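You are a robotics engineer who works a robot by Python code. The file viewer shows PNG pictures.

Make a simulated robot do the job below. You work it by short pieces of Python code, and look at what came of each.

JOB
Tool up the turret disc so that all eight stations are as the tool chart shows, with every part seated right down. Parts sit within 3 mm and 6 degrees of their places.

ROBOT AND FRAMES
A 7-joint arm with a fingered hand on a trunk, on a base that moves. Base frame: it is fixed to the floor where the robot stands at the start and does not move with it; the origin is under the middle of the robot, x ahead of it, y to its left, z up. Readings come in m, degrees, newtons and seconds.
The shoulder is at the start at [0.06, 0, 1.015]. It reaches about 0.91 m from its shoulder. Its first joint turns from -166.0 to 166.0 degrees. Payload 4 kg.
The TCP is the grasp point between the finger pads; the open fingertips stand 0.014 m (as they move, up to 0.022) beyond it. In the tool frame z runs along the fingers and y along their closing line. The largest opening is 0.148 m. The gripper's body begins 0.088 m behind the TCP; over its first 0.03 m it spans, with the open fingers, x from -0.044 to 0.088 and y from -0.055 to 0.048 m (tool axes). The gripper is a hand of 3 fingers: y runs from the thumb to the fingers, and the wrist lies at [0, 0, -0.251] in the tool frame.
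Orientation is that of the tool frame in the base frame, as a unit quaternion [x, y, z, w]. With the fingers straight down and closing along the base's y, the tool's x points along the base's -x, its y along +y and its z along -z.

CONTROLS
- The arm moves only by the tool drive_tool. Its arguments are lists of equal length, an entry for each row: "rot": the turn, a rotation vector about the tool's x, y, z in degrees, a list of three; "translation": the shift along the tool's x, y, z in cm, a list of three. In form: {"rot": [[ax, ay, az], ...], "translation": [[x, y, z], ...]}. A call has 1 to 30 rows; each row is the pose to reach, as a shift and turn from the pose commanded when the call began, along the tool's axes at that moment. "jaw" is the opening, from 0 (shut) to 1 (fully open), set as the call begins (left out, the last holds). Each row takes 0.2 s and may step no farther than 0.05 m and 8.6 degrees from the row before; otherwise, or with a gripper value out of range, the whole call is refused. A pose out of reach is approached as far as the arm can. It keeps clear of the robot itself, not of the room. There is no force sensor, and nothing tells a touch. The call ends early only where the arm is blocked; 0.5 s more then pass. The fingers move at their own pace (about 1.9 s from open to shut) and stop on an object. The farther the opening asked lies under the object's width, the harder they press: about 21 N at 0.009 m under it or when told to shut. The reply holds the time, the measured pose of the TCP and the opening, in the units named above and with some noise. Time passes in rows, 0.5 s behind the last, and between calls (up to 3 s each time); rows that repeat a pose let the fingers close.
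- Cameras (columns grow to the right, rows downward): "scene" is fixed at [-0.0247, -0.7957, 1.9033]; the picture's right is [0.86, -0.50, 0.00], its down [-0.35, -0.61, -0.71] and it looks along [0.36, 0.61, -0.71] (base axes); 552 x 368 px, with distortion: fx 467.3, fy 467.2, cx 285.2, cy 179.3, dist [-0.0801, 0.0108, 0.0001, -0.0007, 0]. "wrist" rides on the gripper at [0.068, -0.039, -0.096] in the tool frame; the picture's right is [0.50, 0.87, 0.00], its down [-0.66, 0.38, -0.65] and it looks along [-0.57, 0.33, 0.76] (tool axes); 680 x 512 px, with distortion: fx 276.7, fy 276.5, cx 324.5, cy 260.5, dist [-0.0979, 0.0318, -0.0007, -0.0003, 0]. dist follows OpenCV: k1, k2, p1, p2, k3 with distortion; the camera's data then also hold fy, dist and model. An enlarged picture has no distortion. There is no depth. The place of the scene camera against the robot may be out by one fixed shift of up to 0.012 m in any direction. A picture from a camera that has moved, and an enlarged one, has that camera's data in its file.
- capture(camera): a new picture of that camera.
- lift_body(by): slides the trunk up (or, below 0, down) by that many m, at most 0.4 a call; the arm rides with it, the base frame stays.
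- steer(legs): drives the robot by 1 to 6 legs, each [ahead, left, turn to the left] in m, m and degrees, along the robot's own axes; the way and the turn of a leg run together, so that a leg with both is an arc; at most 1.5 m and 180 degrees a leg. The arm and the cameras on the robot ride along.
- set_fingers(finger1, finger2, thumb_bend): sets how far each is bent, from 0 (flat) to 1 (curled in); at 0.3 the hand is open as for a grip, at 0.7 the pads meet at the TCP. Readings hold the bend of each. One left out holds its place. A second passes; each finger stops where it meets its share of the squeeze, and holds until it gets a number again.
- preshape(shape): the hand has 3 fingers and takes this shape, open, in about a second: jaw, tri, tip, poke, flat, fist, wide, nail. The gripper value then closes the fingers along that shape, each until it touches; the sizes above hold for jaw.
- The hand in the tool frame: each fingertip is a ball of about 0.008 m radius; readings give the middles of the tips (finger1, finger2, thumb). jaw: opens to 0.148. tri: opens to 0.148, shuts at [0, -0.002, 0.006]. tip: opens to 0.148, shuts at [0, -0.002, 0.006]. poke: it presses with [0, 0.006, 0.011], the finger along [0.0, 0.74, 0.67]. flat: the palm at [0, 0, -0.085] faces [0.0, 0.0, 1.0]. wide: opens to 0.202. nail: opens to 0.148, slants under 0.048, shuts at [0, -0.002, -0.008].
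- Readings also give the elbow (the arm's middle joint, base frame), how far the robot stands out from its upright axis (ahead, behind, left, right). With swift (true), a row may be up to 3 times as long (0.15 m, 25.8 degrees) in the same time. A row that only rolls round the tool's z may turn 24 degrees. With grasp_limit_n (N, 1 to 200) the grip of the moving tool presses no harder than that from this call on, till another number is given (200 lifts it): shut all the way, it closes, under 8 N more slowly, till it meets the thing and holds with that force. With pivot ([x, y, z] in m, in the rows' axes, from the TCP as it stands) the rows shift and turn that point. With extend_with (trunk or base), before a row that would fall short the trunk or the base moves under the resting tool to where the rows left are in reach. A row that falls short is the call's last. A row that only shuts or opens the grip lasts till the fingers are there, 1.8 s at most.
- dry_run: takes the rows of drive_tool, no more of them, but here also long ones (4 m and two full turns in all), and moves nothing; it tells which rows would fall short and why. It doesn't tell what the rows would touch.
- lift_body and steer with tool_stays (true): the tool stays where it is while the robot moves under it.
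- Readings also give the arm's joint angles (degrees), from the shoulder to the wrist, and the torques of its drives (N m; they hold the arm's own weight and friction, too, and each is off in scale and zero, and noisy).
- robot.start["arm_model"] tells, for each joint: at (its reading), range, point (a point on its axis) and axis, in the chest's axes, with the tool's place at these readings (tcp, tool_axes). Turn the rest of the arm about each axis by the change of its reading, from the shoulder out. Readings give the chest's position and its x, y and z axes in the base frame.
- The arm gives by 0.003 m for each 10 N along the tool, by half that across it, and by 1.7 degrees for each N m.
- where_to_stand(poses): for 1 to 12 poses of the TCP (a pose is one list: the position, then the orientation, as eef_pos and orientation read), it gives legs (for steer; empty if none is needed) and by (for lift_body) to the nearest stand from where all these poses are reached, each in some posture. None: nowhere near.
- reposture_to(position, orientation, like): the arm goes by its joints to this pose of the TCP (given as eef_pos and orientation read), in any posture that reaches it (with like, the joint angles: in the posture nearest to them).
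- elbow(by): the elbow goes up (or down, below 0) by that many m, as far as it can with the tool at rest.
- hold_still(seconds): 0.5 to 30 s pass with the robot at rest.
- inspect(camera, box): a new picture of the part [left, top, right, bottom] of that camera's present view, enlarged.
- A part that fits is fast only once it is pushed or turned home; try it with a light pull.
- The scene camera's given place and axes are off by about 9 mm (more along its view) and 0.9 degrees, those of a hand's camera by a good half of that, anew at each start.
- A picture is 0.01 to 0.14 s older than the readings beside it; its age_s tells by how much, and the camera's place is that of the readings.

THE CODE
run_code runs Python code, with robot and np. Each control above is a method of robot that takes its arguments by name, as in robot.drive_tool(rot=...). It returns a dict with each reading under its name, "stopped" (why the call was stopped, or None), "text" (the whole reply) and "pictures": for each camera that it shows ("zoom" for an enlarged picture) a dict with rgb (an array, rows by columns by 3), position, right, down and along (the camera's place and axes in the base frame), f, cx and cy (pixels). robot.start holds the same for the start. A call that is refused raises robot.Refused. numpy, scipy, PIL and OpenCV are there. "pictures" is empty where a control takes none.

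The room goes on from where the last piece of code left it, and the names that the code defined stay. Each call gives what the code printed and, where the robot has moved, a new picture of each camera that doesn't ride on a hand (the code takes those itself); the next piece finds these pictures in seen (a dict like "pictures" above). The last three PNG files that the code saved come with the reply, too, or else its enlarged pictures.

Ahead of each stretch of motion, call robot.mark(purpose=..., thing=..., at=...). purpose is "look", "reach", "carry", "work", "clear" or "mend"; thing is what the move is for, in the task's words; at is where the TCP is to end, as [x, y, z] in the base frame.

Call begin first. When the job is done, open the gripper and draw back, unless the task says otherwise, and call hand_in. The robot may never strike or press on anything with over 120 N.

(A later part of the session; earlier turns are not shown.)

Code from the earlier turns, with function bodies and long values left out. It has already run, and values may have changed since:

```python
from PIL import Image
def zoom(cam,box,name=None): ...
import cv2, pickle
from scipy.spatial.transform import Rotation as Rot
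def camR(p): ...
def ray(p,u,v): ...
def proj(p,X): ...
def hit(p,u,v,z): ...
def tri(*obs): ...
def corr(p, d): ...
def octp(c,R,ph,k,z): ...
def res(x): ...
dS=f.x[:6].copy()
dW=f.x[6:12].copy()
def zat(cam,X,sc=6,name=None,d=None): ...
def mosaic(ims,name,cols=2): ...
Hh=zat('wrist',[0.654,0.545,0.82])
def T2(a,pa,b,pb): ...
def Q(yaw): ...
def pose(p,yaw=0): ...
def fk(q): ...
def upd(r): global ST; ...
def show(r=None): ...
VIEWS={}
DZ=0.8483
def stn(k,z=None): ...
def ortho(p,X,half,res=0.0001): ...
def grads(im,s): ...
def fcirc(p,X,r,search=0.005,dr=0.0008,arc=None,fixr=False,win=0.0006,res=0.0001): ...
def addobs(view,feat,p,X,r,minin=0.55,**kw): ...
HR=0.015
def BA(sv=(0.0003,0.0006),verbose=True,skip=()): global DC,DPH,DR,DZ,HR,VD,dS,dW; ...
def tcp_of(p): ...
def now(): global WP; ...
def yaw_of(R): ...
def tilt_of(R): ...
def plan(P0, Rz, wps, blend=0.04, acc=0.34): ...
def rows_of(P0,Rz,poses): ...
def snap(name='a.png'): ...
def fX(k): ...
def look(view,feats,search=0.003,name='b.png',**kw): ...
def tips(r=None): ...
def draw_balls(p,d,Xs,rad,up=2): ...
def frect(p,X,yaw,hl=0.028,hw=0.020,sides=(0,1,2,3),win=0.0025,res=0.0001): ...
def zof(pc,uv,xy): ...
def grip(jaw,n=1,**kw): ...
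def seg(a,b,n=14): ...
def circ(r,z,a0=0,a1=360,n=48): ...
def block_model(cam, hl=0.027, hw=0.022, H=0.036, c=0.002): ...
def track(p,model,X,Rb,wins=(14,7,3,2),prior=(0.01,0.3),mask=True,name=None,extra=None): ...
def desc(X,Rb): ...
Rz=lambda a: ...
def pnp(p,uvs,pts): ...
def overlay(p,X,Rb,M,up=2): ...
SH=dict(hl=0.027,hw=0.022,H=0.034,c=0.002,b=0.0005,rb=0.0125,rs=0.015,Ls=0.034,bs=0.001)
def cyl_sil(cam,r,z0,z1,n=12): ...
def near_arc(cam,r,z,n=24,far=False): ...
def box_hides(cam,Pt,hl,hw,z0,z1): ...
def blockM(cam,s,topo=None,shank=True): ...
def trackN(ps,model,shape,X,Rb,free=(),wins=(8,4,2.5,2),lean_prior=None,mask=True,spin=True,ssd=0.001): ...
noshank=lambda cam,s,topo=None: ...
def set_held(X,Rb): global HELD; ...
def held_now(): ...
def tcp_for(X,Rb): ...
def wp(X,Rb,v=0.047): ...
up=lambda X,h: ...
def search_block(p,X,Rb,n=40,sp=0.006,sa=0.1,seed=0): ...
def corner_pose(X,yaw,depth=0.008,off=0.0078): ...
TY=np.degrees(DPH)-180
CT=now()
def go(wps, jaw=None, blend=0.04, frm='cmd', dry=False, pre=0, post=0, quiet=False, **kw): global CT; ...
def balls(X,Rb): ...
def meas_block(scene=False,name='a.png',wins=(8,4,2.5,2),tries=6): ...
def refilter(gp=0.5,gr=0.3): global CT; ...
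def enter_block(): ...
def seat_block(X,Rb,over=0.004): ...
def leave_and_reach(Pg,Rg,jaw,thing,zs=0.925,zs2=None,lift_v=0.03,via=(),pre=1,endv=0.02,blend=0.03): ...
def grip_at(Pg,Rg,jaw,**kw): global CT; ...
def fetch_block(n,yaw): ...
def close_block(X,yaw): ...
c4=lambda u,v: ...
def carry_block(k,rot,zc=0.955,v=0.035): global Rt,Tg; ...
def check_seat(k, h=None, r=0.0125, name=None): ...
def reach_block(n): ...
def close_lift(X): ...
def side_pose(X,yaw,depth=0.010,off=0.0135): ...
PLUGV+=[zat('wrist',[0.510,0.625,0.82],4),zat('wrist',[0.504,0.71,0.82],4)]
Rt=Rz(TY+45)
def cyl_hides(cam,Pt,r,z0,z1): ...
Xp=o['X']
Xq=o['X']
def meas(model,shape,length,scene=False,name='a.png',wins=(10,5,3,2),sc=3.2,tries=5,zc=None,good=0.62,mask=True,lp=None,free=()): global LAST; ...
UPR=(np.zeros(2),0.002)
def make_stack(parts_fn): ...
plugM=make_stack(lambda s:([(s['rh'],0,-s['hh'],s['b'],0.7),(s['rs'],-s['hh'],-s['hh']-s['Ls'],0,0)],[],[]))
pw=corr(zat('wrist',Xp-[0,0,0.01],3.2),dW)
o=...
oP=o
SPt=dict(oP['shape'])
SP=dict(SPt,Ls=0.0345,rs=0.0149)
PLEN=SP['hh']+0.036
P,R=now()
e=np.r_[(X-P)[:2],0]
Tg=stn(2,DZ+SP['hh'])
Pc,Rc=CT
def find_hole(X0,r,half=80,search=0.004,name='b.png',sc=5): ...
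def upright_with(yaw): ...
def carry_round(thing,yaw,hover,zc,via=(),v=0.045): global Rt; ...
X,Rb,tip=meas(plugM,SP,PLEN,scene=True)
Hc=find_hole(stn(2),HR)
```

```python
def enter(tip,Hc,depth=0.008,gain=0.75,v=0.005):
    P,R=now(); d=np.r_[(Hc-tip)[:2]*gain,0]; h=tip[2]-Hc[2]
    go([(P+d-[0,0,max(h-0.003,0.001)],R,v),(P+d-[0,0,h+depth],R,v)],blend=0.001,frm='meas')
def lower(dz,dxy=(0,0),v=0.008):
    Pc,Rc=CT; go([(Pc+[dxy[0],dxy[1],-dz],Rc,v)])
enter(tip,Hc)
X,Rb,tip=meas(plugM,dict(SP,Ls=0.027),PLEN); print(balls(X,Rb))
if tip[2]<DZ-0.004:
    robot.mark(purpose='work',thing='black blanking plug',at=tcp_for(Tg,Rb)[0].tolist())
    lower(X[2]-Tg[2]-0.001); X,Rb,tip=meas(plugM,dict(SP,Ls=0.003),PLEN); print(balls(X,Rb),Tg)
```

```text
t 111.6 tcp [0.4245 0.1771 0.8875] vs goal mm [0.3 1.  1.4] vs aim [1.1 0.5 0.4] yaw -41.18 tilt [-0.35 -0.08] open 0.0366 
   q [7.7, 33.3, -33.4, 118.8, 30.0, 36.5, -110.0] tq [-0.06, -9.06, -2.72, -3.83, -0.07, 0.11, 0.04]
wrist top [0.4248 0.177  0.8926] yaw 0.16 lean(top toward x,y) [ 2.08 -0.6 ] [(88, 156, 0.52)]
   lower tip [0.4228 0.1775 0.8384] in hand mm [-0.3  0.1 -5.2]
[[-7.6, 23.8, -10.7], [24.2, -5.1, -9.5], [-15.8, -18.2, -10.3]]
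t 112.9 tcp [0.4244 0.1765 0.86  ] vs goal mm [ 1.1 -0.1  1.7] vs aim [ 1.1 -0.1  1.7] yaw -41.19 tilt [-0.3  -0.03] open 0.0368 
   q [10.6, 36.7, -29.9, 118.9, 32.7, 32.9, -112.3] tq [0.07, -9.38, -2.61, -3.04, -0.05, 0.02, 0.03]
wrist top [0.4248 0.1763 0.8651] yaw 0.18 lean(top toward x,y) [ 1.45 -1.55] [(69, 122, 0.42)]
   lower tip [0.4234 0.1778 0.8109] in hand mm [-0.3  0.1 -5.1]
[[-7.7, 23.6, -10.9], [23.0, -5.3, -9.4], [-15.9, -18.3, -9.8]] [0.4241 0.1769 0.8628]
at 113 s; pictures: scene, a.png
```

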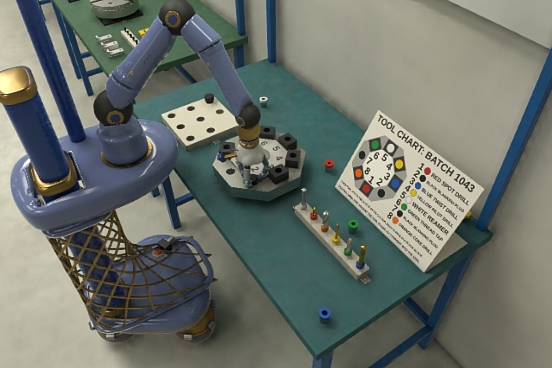

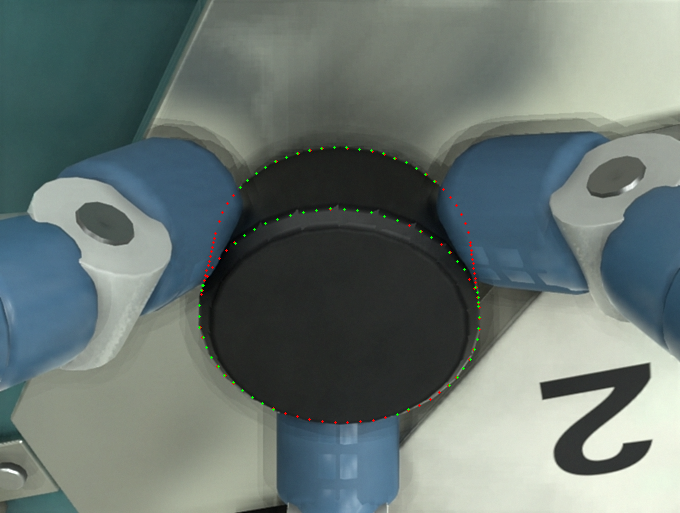

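```python
def leave_to(Ph,Rh,jaw,thing,at,zs,via=(),lift_v=0.03,blend=0.03,pre=1):
    P,R=CT; robot.mark(purpose='reach',thing=thing,at=list(map(float,at)))
    r=go([([P[0],P[1],zs],R,lift_v),*via,([Ph[0],Ph[1],max(zs-0.015,Ph[2]+0.02)],Rh,0.047),(Ph,Rh,0.03)],jaw=jaw,pre=pre,blend=blend); refilter(); return r
def check_plug(k):
    X0=stn(k,DZ+SP['hh']); pc=corr(zat('scene',X0),dS)
    o=trackN([pc],plugM,dict(SP,Ls=0.0001),X0,Rz(0),wins=(6,3,2),lean_prior=UPR,spin=False)
    uv=proj(pc,o['X'])[0]; print('plug',k,'top above nominal mm',round((zof(pc,uv,X0[:2])-X0[2])*1000,1),o['info']); return o
Rg=Q(-120)
leave_to(up(Xq,0.04),Rg,0.31,'black blanking plug',up(Xq,-0.004),0.925)
check_plug(2)
set_held(Xq,Rz(0)); X,Rb,tip=meas(plugM,SPt,0.03,lp=UPR,wins=(12,8,4,2),sc=4)
go([(up([X[0],X[1],0.8388],-0.0035),now()[1],0.015)],jaw=0.43,frm='meas')
set_held(X,Rz(0)); X,Rb,tip=meas(plugM,SPt,0.03,lp=UPR,wins=(12,8,4,2),name='b.png'); print(balls(X,Rb))
```

```text
t 117.8 tcp [0.5023 0.7114 0.8786] vs goal mm [-2.   0.9 -0.2] vs aim [-2.   0.9 -0.2] yaw -119.93 tilt [0.07 0.08] open 0.0456 
   q [-67.9, 52.6, -46.3, 94.0, 45.4, 53.8, 34.9] tq [-0.21, -12.13, -5.28, -4.14, 0.05, -0.03, 0.02]
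plug 2 top above nominal mm 0.8 [(108, 122, 0.22)]
wrist top [0.5049 0.7111 0.8401] yaw -0.00 lean(top toward x,y) [-0.02  0.07] [(103, 122, 0.29)]
   lower tip [0.5049 0.7111 0.8101] in hand mm [ 1.   2.4 38.5]
t 119.0 tcp [0.5068 0.7112 0.8356] vs goal mm [1.9 0.1 0.3] vs aim [0.9 0.6 0.3] yaw -119.85 tilt [ 0.08 -0.03] open 0.0634 
   q [-65.2, 57.0, -42.5, 93.0, 48.0, 49.8, 33.2] tq [-0.49, -12.44, -5.19, -3.83, 0.04, -0.01, 0.02]
wrist top [0.5056 0.7113 0.8401] yaw -0.00 lean(top toward x,y) [0.   0.04] [(120, 139, 0.34)]
   lower tip [0.5056 0.7112 0.8101] in hand mm [-0.5 -1.  -4.4]
[[34.5, 19.2, -10.4], [1.2, -39.4, -11.5], [-32.8, 19.3, -10.5]]
at 119 s; pictures: scene, a.png, b.png
```

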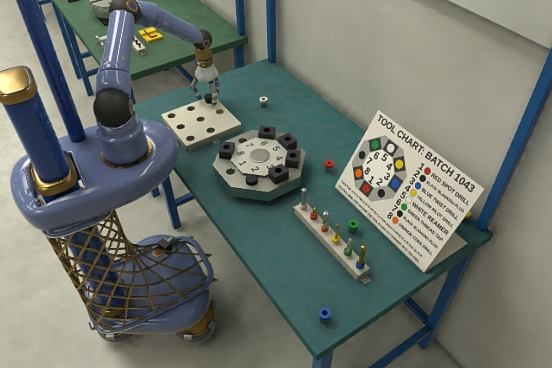

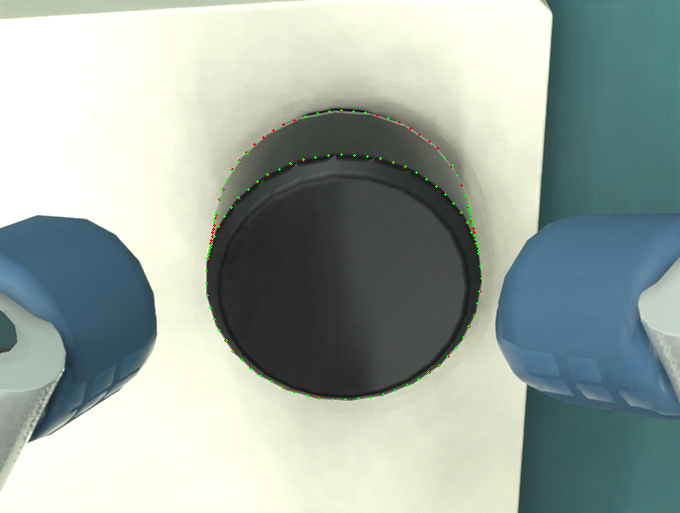

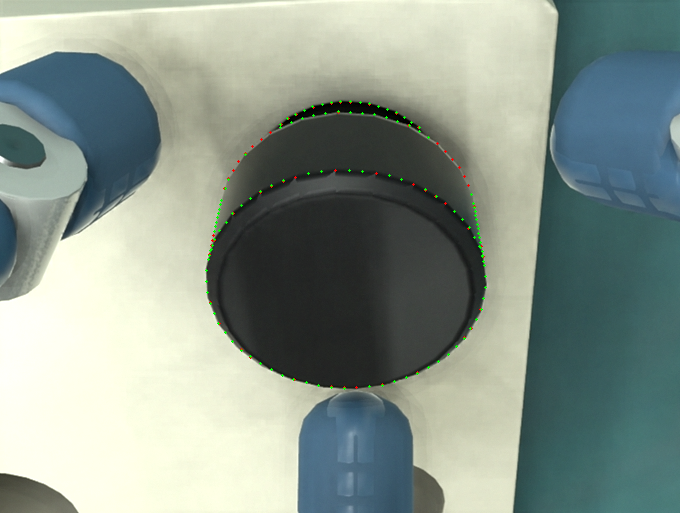

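```python
def carry_round(thing,yaw,hover,zc,via=(),v=0.045,out=0.0,vout=0.012):
    global Rt
    Rt=upright_with(yaw); Pc,Rc=CT
    robot.mark(purpose='carry',thing=thing,at=tcp_for(Tg,Rt)[0].tolist())
    Pt,Rh=tcp_for(up(Tg,hover),Rt); w=[(Pc+[0,0,out],Rc,vout)] if out else []
    w+=[([Pc[0],Pc[1],max(zc,Pc[2]+out+0.002)],Rc,0.035),*via,([Pt[0],Pt[1],max(zc,Pt[2]+0.03)],Rh,v),(Pt,Rh,0.018)]
    go(w,blend=[0.002]*bool(out)+[0.025]*len(w)); refilter()
grip(0.17)
set_held(X,Rz(0)); X,Rb,tip=meas(plugM,SPt,0.03,wins=(12,8,4,2),lp=UPR,name=None); print(balls(X,Rb))
Tg=stn(7,DZ+SP['hh'])
carry_round('black blanking plug',TY-180,0.048,0.94,out=0.03)
X,Rb,tip=meas(plugM,SP,PLEN,scene=True); print(balls(X,Rb)); Hc=find_hole(stn(7),HR)
```

```text
t 120.2 open 0.0372 bend [0.62, 0.61, 0.6] tips [[0.0205, 0.0118, 0.0052], [-0.0213, 0.0119, 0.0043], [0.0001, -0.0241, 0.0051]] tcp [0.5066 0.7114 0.8357] None
wrist top [0.5069 0.7108 0.841 ] yaw -0.00 lean(top toward x,y) [0.02 0.03] [(76, 139, 0.37)]
   lower tip [0.5069 0.7108 0.811 ] in hand mm [-0.3  0.6 -5.4]
[[20.1, 12.5, -10.5], [-0.6, -23.8, -9.7], [-21.2, 12.7, -10.5]]
t 123.9 tcp [0.4953 0.3791 0.9065] vs goal mm [3.  0.1 1. ] vs aim [3.  0.1 1. ] yaw -176.3 tilt [-0.04  0.05] open 0.0369 
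   q [-44.1, 43.9, -61.9, 119.1, 52.5, 50.6, 37.8] tq [0.24, -8.33, -5.42, -4.14, 0.03, 0.15, 0.08]
wrist top [0.4952 0.3783 0.9118] yaw -56.49 lean(top toward x,y) [1.05 0.18] [(100, 160, 0.37)]
both  top [0.4945 0.378  0.9108] yaw -56.49 lean(top toward x,y) [0.73 0.18] [(73, 160, 0.47), (86, 170, 0.77)]
   lower tip [0.4938 0.3779 0.8566] in hand mm [-0.8  1.  -4.3]
[[20.0, 13.3, -9.3], [-0.7, -23.1, -8.9], [-21.3, 13.4, -9.3]]
hole [0.4932 0.3791 0.8446] vs nominal mm [1.2 0.7 0. ] inl 0.85
at 124 s; pictures: scene, a.png, b.png
```

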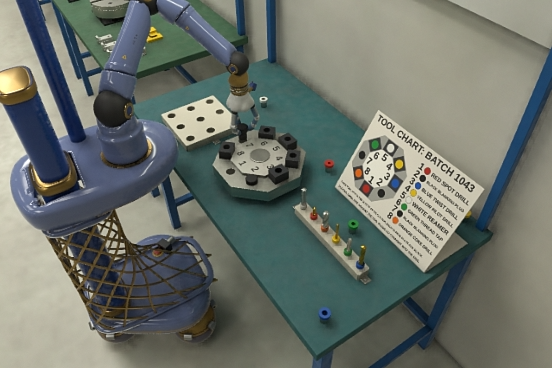

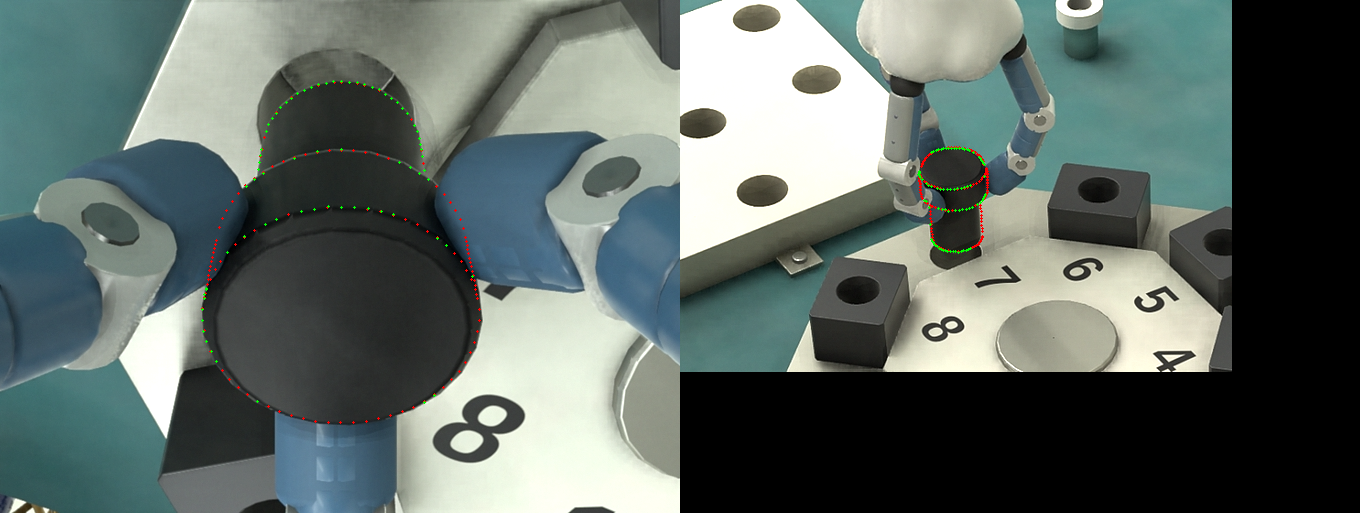

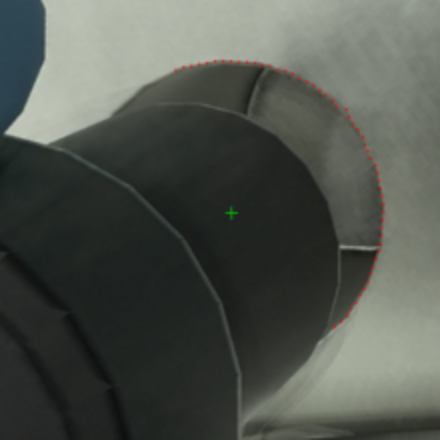

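```python
P,R=now(); C=X+Rb.apply([0,0,-PLEN*0.35]); pc=corr(zat('scene',C),dS)
u=R.apply([np.cos(np.pi/6),0.5,0]); nrm=np.cross(u,R.apply([0,0,1])); nrm*=np.sign(nrm@(pc['position']-P))
for n_,uv,off in [('distal joint',(342,165),0.0105),('knuckle',(361,120),0.012),('base',(333,48),0.0),('tip end',(316,195),0)]:
    o_,d_=ray(pc,*uv); t=((P+nrm*off-o_)@nrm)/(d_@nrm); Y=o_+t*d_-P; print(n_,'r %.4f z %.4f'%(Y@u,Y@R.apply([0,0,1])))
X,Rb,tip=meas(plugM,SP,PLEN,name=None)
enter(tip,Hc)
X,Rb,tip=meas(plugM,dict(SP,Ls=0.027),PLEN,lp=(Rb.apply([0,0,1])[:2],0.01)); print(balls(X,Rb))
if tip[2]<DZ-0.004:
    robot.mark(purpose='work',thing='black blanking plug',at=tcp_for(Tg,Rb)[0].tolist())
    lower(X[2]-Tg[2]-0.002); X,Rb,tip=meas(plugM,dict(SP,Ls=0.003),PLEN,lp=UPR); print(balls(X,Rb),Tg)
```

```text
distal joint r 0.0403 z -0.0068
knuckle r 0.0527 z -0.0399
base r 0.0389 z -0.0822
tip end r 0.0239 z 0.0229
wrist top [0.4952 0.3783 0.9118] yaw -56.49 lean(top toward x,y) [1.05 0.19] [(106, 160, 0.35)]
   lower tip [0.4942 0.3781 0.8576] in hand mm [-0.2  0.8 -5.3]
t 125.2 tcp [0.4921 0.3797 0.8857] vs goal mm [-2.5 -0.1  0.2] vs aim [-1.  -0.   0.7] yaw -176.3 tilt [0.   0.02] open 0.037 
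   q [-42.5, 45.5, -58.8, 120.0, 55.3, 47.9, 35.9] tq [-0.49, -8.9, -4.92, -3.02, 0.0, 0.24, 0.01]
wrist top [0.4919 0.3785 0.8907] yaw -56.48 lean(top toward x,y) [0.93 0.02] [(92, 154, 0.4)]
   lower tip [0.491  0.3785 0.8365] in hand mm [-0.2  1.1 -5. ]
[[19.6, 12.8, -9.9], [-0.5, -24.5, -11.1], [-21.1, 12.5, -10.1]]
t 126.3 tcp [0.4913 0.3784 0.86  ] vs goal mm [-1.8 -1.3  0.9] vs aim [-1.8 -1.3  0.9] yaw -176.36 tilt [-0.21 -0.06] open 0.037 
   q [-39.8, 47.8, -54.8, 120.0, 58.8, 45.2, 33.4] tq [-0.58, -9.76, -5.39, -2.82, 0.01, 0.19, 0.02]
wrist top [0.4906 0.3771 0.8648] yaw -56.53 lean(top toward x,y) [-0.02 -0.02] [(67, 122, 0.41)]
   lower tip [0.4906 0.3771 0.8106] in hand mm [-0.7  1.3 -4.8]
[[19.7, 13.2, -10.1], [-0.4, -24.2, -10.4], [-21.0, 12.9, -9.9]] [0.492  0.3783 0.8628]
at 126 s; pictures: scene, a.png
```

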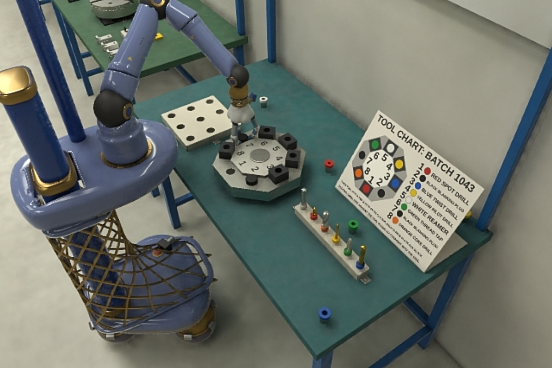

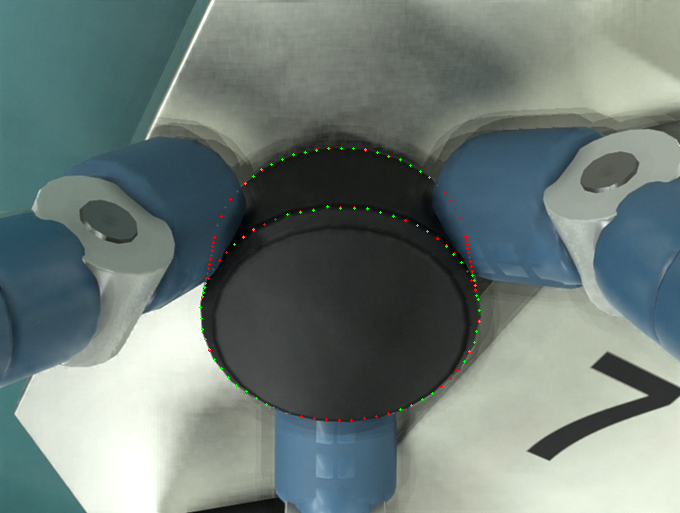

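```python
sleeveM=make_stack(lambda s:([(s['rf'],0,-s['hf'],s['b'],0.8),(s['rs'],-s['hf'],-s['hf']-s['Ls'],0,0)],[(s['rb'],0)],[]))
SS=dict(rf=0.016,hf=0.010,b=0.0003,rs=0.012,Ls=0.028,rb=0.008)
ps=[corr(VIEWS['v2'][-1],dW),corr(VIEWS['s1'][3],dS),corr(Hh,dW)]
Xw=tri((ps[1],826-552,543-372),(ps[2],1048-680,847-513))[0]; print(Xw)
o=trackN(ps,sleeveM,SS,Xw,Rz(0),free=('rf','hf','rs','Ls','rb'),ssd=0.003,wins=(10,6,3,2),lean_prior=UPR,spin=False,mask=False)
print(desc(o['X'],o['R']),o['info'],{k:round(v*1000,2) for k,v in o['shape'].items()}); Xw=o['X']; SSw=o['shape']
def crop(v,p,X,h=90,up_=3):
    u,w=proj(p,X)[0].round().astype(int); v=np.pad(v,((h,h),(h,h),(0,0))); return cv2.resize(v[max(w,0):max(w,0)+2*h,max(u,0):max(u,0)+2*h],None,fx=up_,fy=up_)
mosaic([crop(v,p,Xw-[0,0,0.018]) for v,p in zip(o['vis'],ps)],'a.png',3)
go([(up(CT[0],0.06),CT[1],0.03),(up(Xw,0.1),Q(-130),0.047),(up(Xw,-0.002),Q(-130),0.047)],dry=True)
```

```text
[0.6999 0.6062 0.8144]
top [0.6984 0.6038 0.8164] yaw -0.00 lean(top toward x,y) [-0.02  0.02] [(143, 202, 0.27), (116, 208, 0.94), (152, 208, 0.41)] {'rf': np.float64(16.09), 'hf': np.float64(10.07), 'b': 0.3, 'rs': np.float64(11.82), 'Ls': np.float64(29.55), 'rb': np.float64(8.32)}
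13 rows: every row is in reach
fingertips at the last pose, as now bent (base frame): [[0.719, 0.612, 0.809], [0.693, 0.579, 0.809], [0.679, 0.619, 0.809]]
at 126 s; pictures: scene, a.png
```

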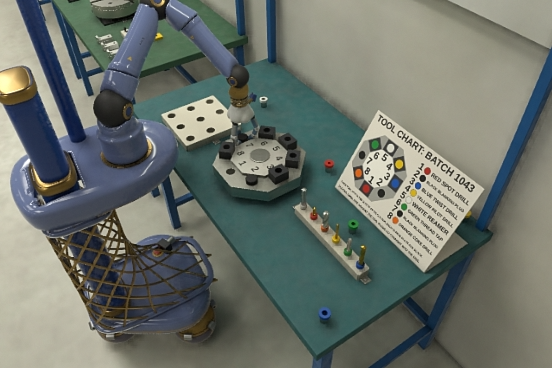

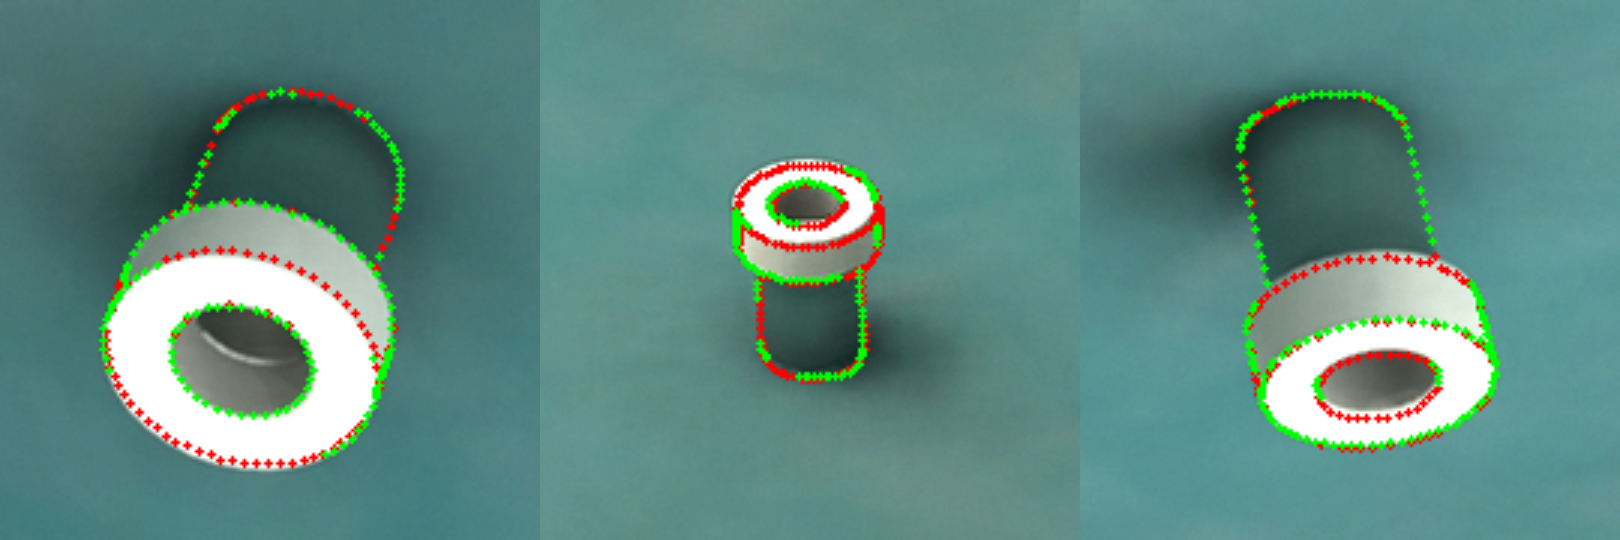

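```python
Xw[2]=0.817
leave_to(up(Xw,0.04),Q(-140),0.31,'white sleeve',Xw,0.925)
check_plug(7)
set_held(Xw,Rz(0)); X,Rb,tip=meas(sleeveM,dict(SSw,hf=0.0115,Ls=0.029),0.041,lp=UPR,wins=(16,10,5,3,2),sc=4,mask=False,free=('hf','rs','Ls','rb'))
```

```text
t 130.4 tcp [0.6977 0.6057 0.8553] vs goal mm [-0.6  1.9 -1.7] vs aim [-0.6  1.9 -1.7] yaw -140.09 tilt [-0.14 -0.18] open 0.0449 
   q [-35.0, 73.5, -45.9, 49.2, 46.5, 71.5, 50.6] tq [-0.53, -15.4, -4.43, -4.69, 0.07, 0.08, 0.03]
plug 7 top above nominal mm 1.5 [(100, 122, 0.23)]
wrist top [0.6964 0.6034 0.8176] yaw -0.00 lean(top toward x,y) [ 0.02 -0.03] [(153, 192, 0.19)]
{'rf': np.float64(16.09), 'hf': np.float64(10.96), 'b': 0.3, 'rs': np.float64(11.82), 'Ls': np.float64(28.36), 'rb': np.float64(8.29)}
   lower tip [0.6964 0.6034 0.7766] in hand mm [-2.4  0.9 37.7]
at 130 s; pictures: scene, a.png
```

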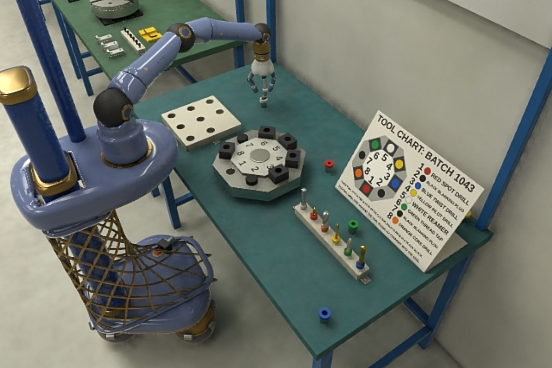

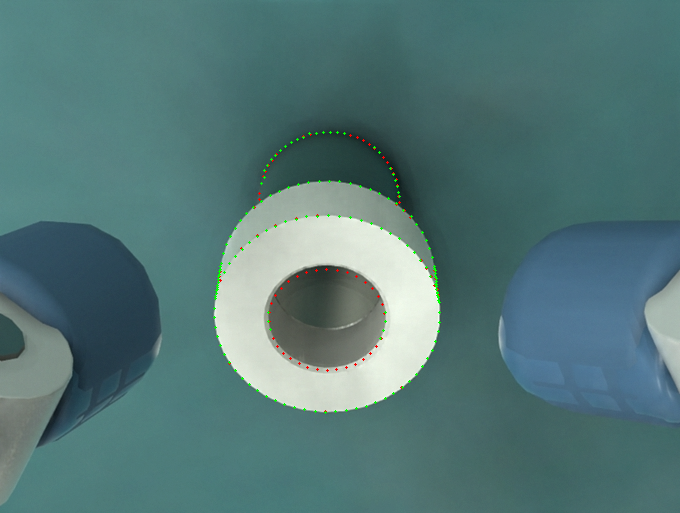

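```python
SS=dict(rf=0.01605,hf=0.011,b=0.0003,rs=0.0119,Ls=0.0285,rb=0.0086); SLEN=0.041; ZS=0.8176
Xs=X.copy(); P,R=now()
go([(np.r_[P[:2]+0.8*(Xs-P)[:2],Xs[2]+0.0005],R,0.012)],frm='meas')
set_held(Xs,Rz(0)); X,Rb,tip=meas(sleeveM,SS,SLEN,lp=UPR,sc=4,mask=False,name='b.png'); print(balls(X,Rb))
P,R=now(); e=X+[0,0,0.0005]-P; print(e)
if np.linalg.norm(e)<0.005:
    if np.linalg.norm(e)>0.0015: grip_at(P+0.6*e,R,0.12)
    else: grip(0.12)
    set_held(X,Rz(0)); X,Rb,tip=meas(sleeveM,SS,SLEN,sc=4,scene=True); print(balls(X,Rb))
```

```text
t 131.7 tcp [0.6964 0.603  0.8195] vs goal mm [-0.2 -0.9  1.4] vs aim [-0.6  0.   0.5] yaw -140.27 tilt [-0.17 -0.02] open 0.0449 
   q [-35.3, 77.3, -46.9, 49.6, 49.8, 68.8, 49.3] tq [0.15, -14.73, -4.87, -4.63, 0.03, -0.03, 0.11]
wrist top [0.6973 0.6029 0.8186] yaw 0.00 lean(top toward x,y) [-0.04 -0.16] [(157, 196, 0.22)]
   lower tip [0.6973 0.603  0.7776] in hand mm [0.6 0.6 0.9]
[[29.9, 6.2, -4.6], [-12.2, -29.0, -4.5], [-21.4, 24.2, -5.3]]
[ 0.0008 -0.     -0.0004]
t 133.0 open 0.026 bend [0.63, 0.63, 0.63] tips [[0.0193, 0.011, 0.0063], [-0.0169, 0.0112, 0.0061], [0.0005, -0.0192, 0.0051]] tcp [0.6964 0.6032 0.8184] None
wrist top [0.6978 0.6018 0.8188] yaw -0.00 lean(top toward x,y) [0.52 0.65] [(115, 196, 0.41)]
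both  top [0.6978 0.6018 0.8188] yaw -0.00 lean(top toward x,y) [0.54 0.68] [(114, 196, 0.39), (130, 208, 0.6)]
   lower tip [0.6974 0.6013 0.7778] in hand mm [ 0.2  2.  -0.4]
[[20.5, 5.4, -6.6], [-7.2, -18.0, -6.8], [-13.3, 16.5, -5.5]]
at 133 s; pictures: scene, b.png, a.png
```

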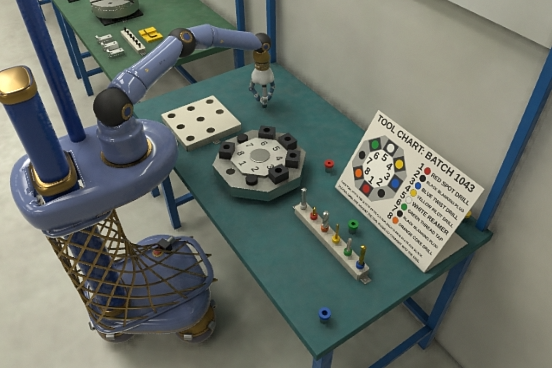

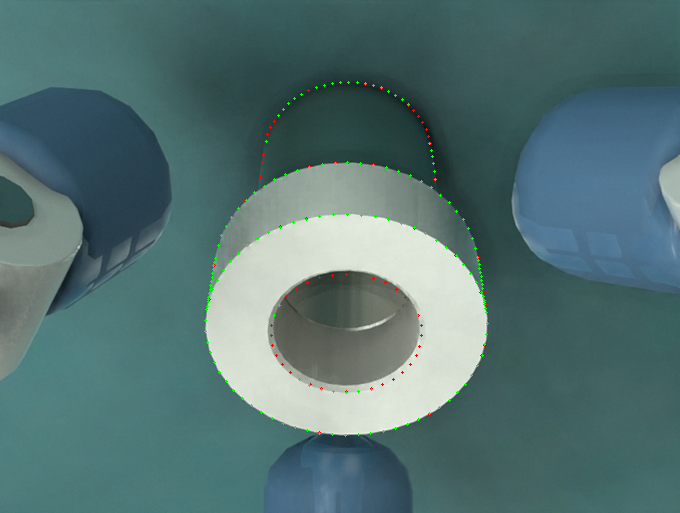

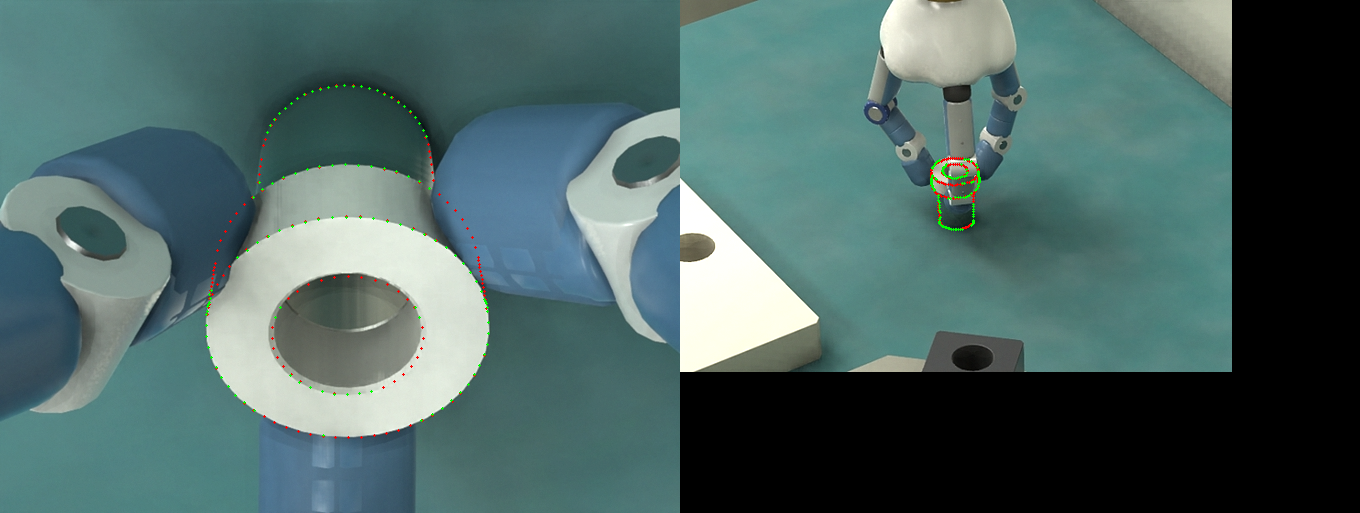

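```python
SS['rb']=0.0091
BT=DZ+SH['H']
Tg=stn(5,BT+SS['hf'])
carry_round('white sleeve',-150,0.040,0.95)
X,Rb,tip=meas(sleeveM,SS,SLEN,sc=3.6,scene=True); print(balls(X,Rb)); Hc=find_hole(stn(5,BT),0.0127)
```

```text
t 136.4 tcp [0.6117 0.2719 0.9289] vs goal mm [-1.6 -1.  -0.3] vs aim [-1.6 -1.  -0.3] yaw -149.88 tilt [0.17 0.45] open 0.0261 
   q [-17.0, 53.3, -52.9, 85.7, 45.9, 64.2, 14.8] tq [-0.52, -12.36, -6.47, -4.74, 0.0, 0.01, 0.04]
wrist top [0.6126 0.2701 0.9294] yaw -9.70 lean(top toward x,y) [-0.29 -0.21] [(112, 198, 0.38)]
both  top [0.6128 0.2705 0.9302] yaw -9.70 lean(top toward x,y) [-0.19 -0.05] [(96, 198, 0.48), (107, 206, 0.67)]
   lower tip [0.613  0.2705 0.8892] in hand mm [ 0.3  1.8 -1.3]
[[19.8, 4.7, -5.7], [-8.8, -17.6, -5.6], [-13.3, 16.3, -6.3]]
hole [0.6141 0.2708 0.8786] vs nominal mm [-0.5 -0.5  0. ] inl 0.83
at 136 s; pictures: scene, a.png, b.png
```

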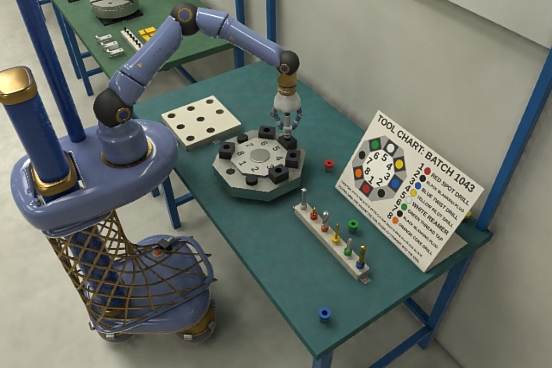

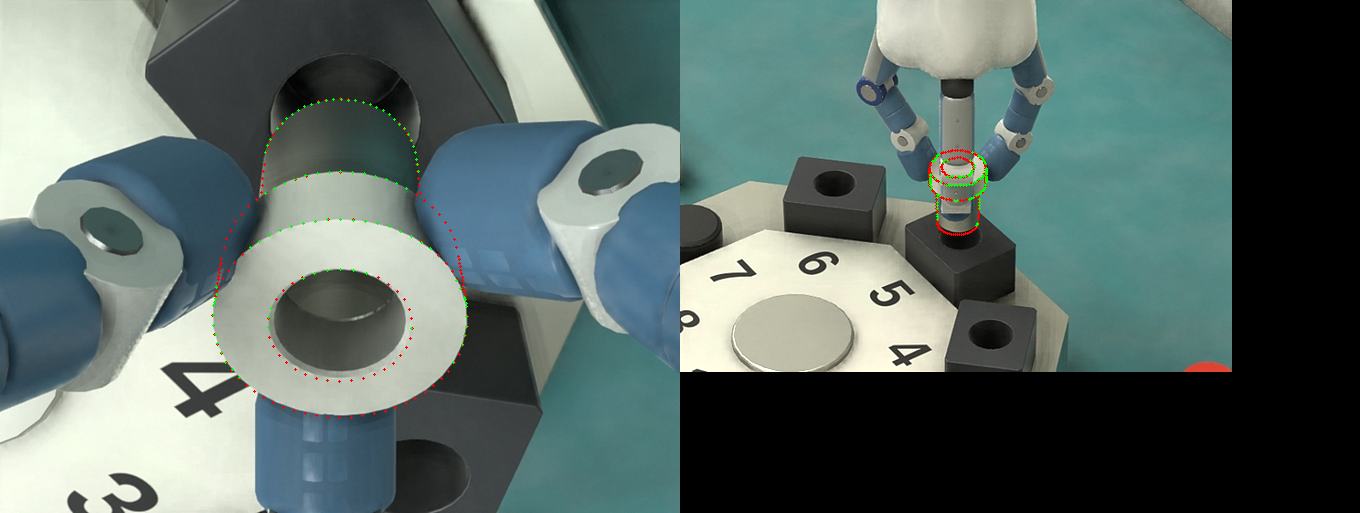

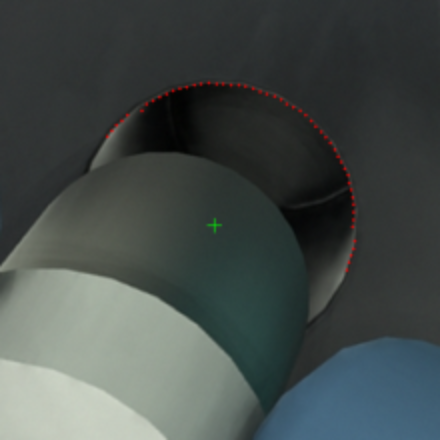

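```python
def meas_sleeve(ss,inside=0.0,scene=False,lp=None,name='a.png',mask=True,**kw):
    return meas(sleeveM,dict(ss,Ls=max(ss['Ls']-inside,0.0005)),SLEN,sc=3.6,scene=scene,lp=lp,name=name,mask=mask,**kw)
def insert_sleeve(ss,thing,Hc,mask=True):
    X,Rb,tip=meas_sleeve(ss,name=None,mask=mask); h0=HELD[0].copy()
    enter(tip,Hc,depth=0.006,v=0.004)
    X,Rb,tip=meas_sleeve(ss,0.005,lp=(Rb.apply([0,0,1])[:2],0.02),mask=mask); print(balls(X,Rb))
    if tip[2]<BT-0.003 and np.linalg.norm(HELD[0]-h0)<0.002:
        robot.mark(purpose='work',thing=thing,at=tcp_for(Tg,Rb)[0].tolist())
        lower(X[2]-Tg[2]-0.002); X,Rb,tip=meas_sleeve(ss,0.026,lp=UPR,mask=mask); print(balls(X,Rb),Tg); return True
    return False
insert_sleeve(SS,'white sleeve',Hc)
```

```text
wrist top [0.6126 0.2701 0.9294] yaw -9.69 lean(top toward x,y) [-0.31 -0.19] [(115, 198, 0.4)]
   lower tip [0.6128 0.2702 0.8884] in hand mm [-0.1  2.  -0.5]
t 137.8 tcp [0.6136 0.2732 0.9134] vs goal mm [0.9 0.8 0.3] vs aim [0.  0.3 0.2] yaw -149.86 tilt [0.2  0.27] open 0.0261 
   q [-16.6, 54.6, -51.8, 85.8, 46.7, 62.7, 14.6] tq [-0.15, -12.24, -5.94, -4.99, 0.14, 0.0, 0.05]
wrist top [0.6145 0.2717 0.9144] yaw -9.65 lean(top toward x,y) [-0.5  -0.78] [(110, 194, 0.45)]
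   lower tip [0.6148 0.2723 0.8734] in hand mm [ 0.1  1.7 -1. ]
[[19.6, 6.1, -6.0], [-8.6, -17.6, -5.0], [-13.1, 16.3, -6.2]]
t 138.8 tcp [0.615  0.2712 0.8941] vs goal mm [ 1.4 -1.7  3.6] vs aim [ 1.4 -1.7  3.6] yaw -149.85 tilt [0.25 0.34] open 0.0262 
   q [-15.7, 56.3, -50.2, 86.1, 47.8, 60.6, 13.8] tq [0.1, -10.73, -4.59, -3.9, 0.17, -0.24, 0.06]
wrist top [0.616  0.2698 0.8949] yaw -9.63 lean(top toward x,y) [-0.05 -0.03] [(85, 158, 0.25)]
   lower tip [0.616  0.2698 0.8539] in hand mm [ 0.2  1.7 -0.8]
[[19.6, 6.1, -5.6], [-8.7, -17.6, -5.1], [-13.2, 16.3, -5.8]] [0.6145 0.2713 0.8896]
at 139 s; pictures: scene, a.png
```

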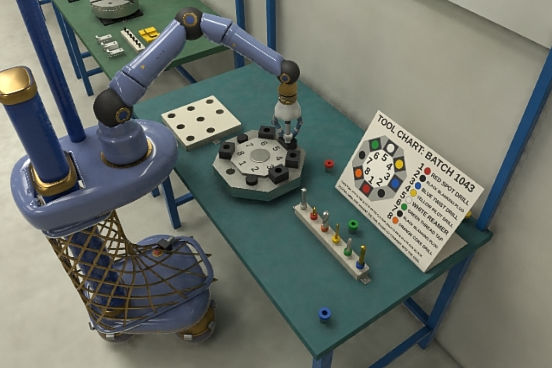

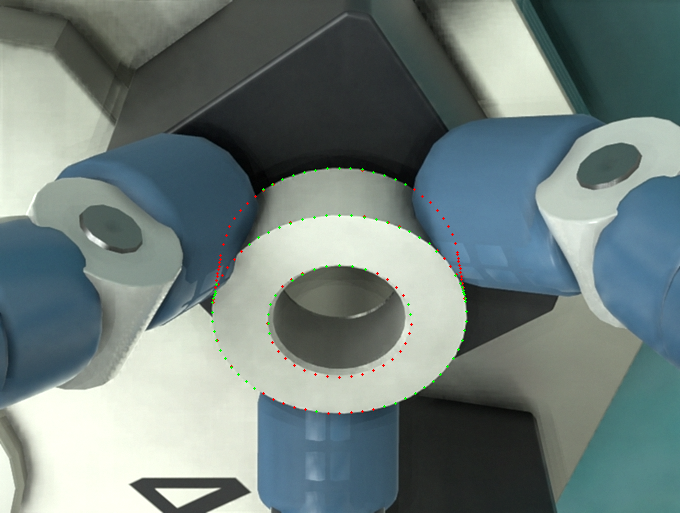

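```python
Pc,Rc=CT
robot.mark(purpose='clear',thing='white sleeve',at=[0.57,0.33,1.03])
go([(up(Pc,0.045),Rc,0.03),([0.56,0.36,1.03],Q(-120),0.047)],jaw=0.30,pre=1,blend=0.03); refilter()
def check_sleeve(k,ss):
    X0=stn(k,BT+ss['hf']); pc=corr(zat('scene',X0),dS)
    o=trackN([pc],sleeveM,dict(ss,Ls=0.0001),X0,Rz(0),wins=(8,4,2),lean_prior=UPR,spin=False,mask=False)
    uv=proj(pc,o['X'])[0]; print('sleeve',k,'top above nominal mm',round((zof(pc,uv,X0[:2])-X0[2])*1000,1),o['info']); return crop(o['vis'][0],pc,X0,60,4)
Image.fromarray(check_sleeve(5,SS)).save('c.png'); check_plug(7)
pR=zoom('scene',[0,40,230,230],'a.png'); pRc=corr(pR,dS)
pR2=zoom('scene',[30,190,240,350],'b.png'); pR2c=corr(pR2,dS)
```

```text
t 141.9 tcp [0.5589 0.3582 1.0302] vs goal mm [-1.1 -1.8  0.2] vs aim [-1.1 -1.8  0.2] yaw -119.72 tilt [0.47 0.05] open 0.0438 
   q [-34.8, 33.5, -57.1, 97.5, 30.8, 65.8, -1.0] tq [0.13, -8.81, -4.02, -5.65, 0.06, 0.14, 0.07]
sleeve 5 top above nominal mm 0.8 [(138, 158, 0.18)]
plug 7 top above nominal mm 1.4 [(101, 122, 0.25)]
at 142 s; pictures: scene, c.png, a.png, b.png
```

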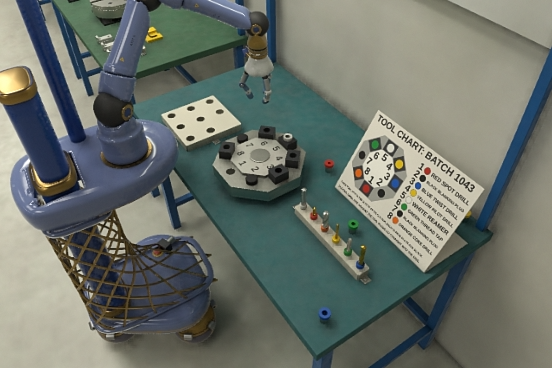

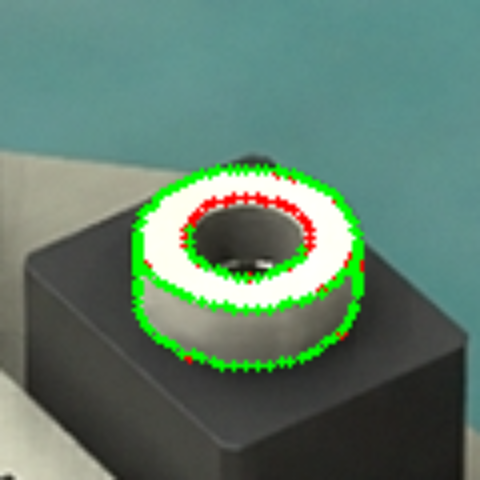

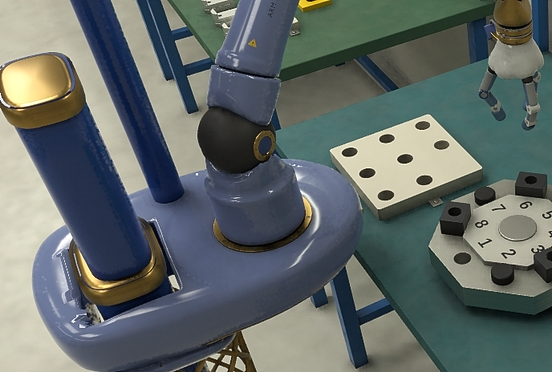

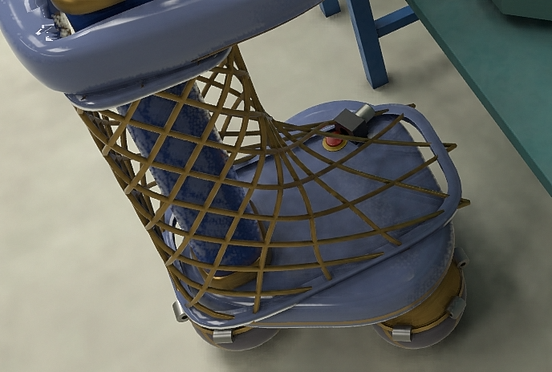

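```python
CH=np.array(ST['chest position']); print(CH)
rb_=lambda X:(np.array(X)-[CH[0],CH[1],0]).round(3)
print('pole',rb_(hit(pRc,167,194,0.952)),'ring',rb_(hit(pRc,261,220,0.952)),'column',rb_(hit(pRc,120,262,0.99)))
print('platform rim z .92',[rb_(hit(pRc,*uv,0.92))[:2].tolist() for uv in [(363,215),(345,175),(300,160),(330,280),(250,318),(150,355),(35,280),(60,228),(140,185)]])
print('deck',[rb_(hit(pR2c,*uv,0.249))[:2].tolist() for uv in [(335,143),(400,115),(445,210),(330,105),(240,150),(300,295),(430,255)]])
pF2=corr(zat('scene',[0.14,0.54,0.27]),dS)
Rf=Rot.from_matrix(np.array([[0.43,-0.9,0],[0,0,1.0],[-0.9,-0.43,0]]).T)
o=trackN([pF2],blockM,SH,[0.1326,0.5323,0.2711],Rf,wins=(4,2.5,2),mask=False); print(o['X'],rb_(o['X']),o['R'].as_matrix().T.round(2).tolist(),o['info']); XF,RF=o['X'],o['R']
Image.fromarray(crop(o['vis'][0],pF2,XF,90,4)).save('a.png')
print(ST['text'])
```

```text
[0.0404 0.4061 1.1135]
pole [-0.065  0.143  0.952] ring [ 0.055 -0.005  0.952] column [-0.163 -0.04   0.99 ]
platform rim z .92 [[0.214, -0.041], [0.227, 0.081], [0.171, 0.165], [0.111, -0.164], [-0.023, -0.181], [-0.171, -0.18], [-0.295, 0.074], [-0.242, 0.187], [-0.1, 0.238]]
deck [[0.069, 0.129], [0.205, 0.13], [0.194, -0.12], [0.092, 0.225], [-0.095, 0.206], [-0.092, -0.151], [0.133, -0.192]]
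[0.1319 0.5311 0.2726] [0.091 0.125 0.273] [[0.43, -0.9, -0.01], [0.01, -0.01, 1.0], [-0.9, -0.43, 0.01]] [(196, 265, 0.22)]
time: 141.9
eef_pos: [0.5588, 0.3582, 1.0307]
orientation: [0.865, 0.502, 0.004, 0.002]
opening: 0.0438
shape: jaw
bend: [0.58, 0.59, 0.58]
fingertips: [[0.026, 0.0138, 0.006], [-0.0247, 0.0151, 0.0058], [0.0002, -0.0305, 0.0064]]
joint angles: [-34.8, 33.5, -57.1, 97.5, 30.8, 65.8, -1.0]
joint torques: [0.13, -8.81, -4.02, -5.65, 0.06, 0.14, 0.07]
elbow: [0.2827, 0.4982, 1.3855]
joints allow a turn about the tool's z of: [200.0, -190.0]
trunk travel left (down, up): [-0.55, 0.04]
robot x, y, heading: [0.0416, 0.4076, -0.0]
stands out: [0.584, 0.305, 0.335, 0.301]
chest position: [0.0404, 0.4061, 1.1135]
chest axes: [[1.0, 0.0061, -0.0002], [-0.0061, 1.0, 0.0], [0.0002, 0.0, 1.0]]
at 142 s; pictures: a.png
```

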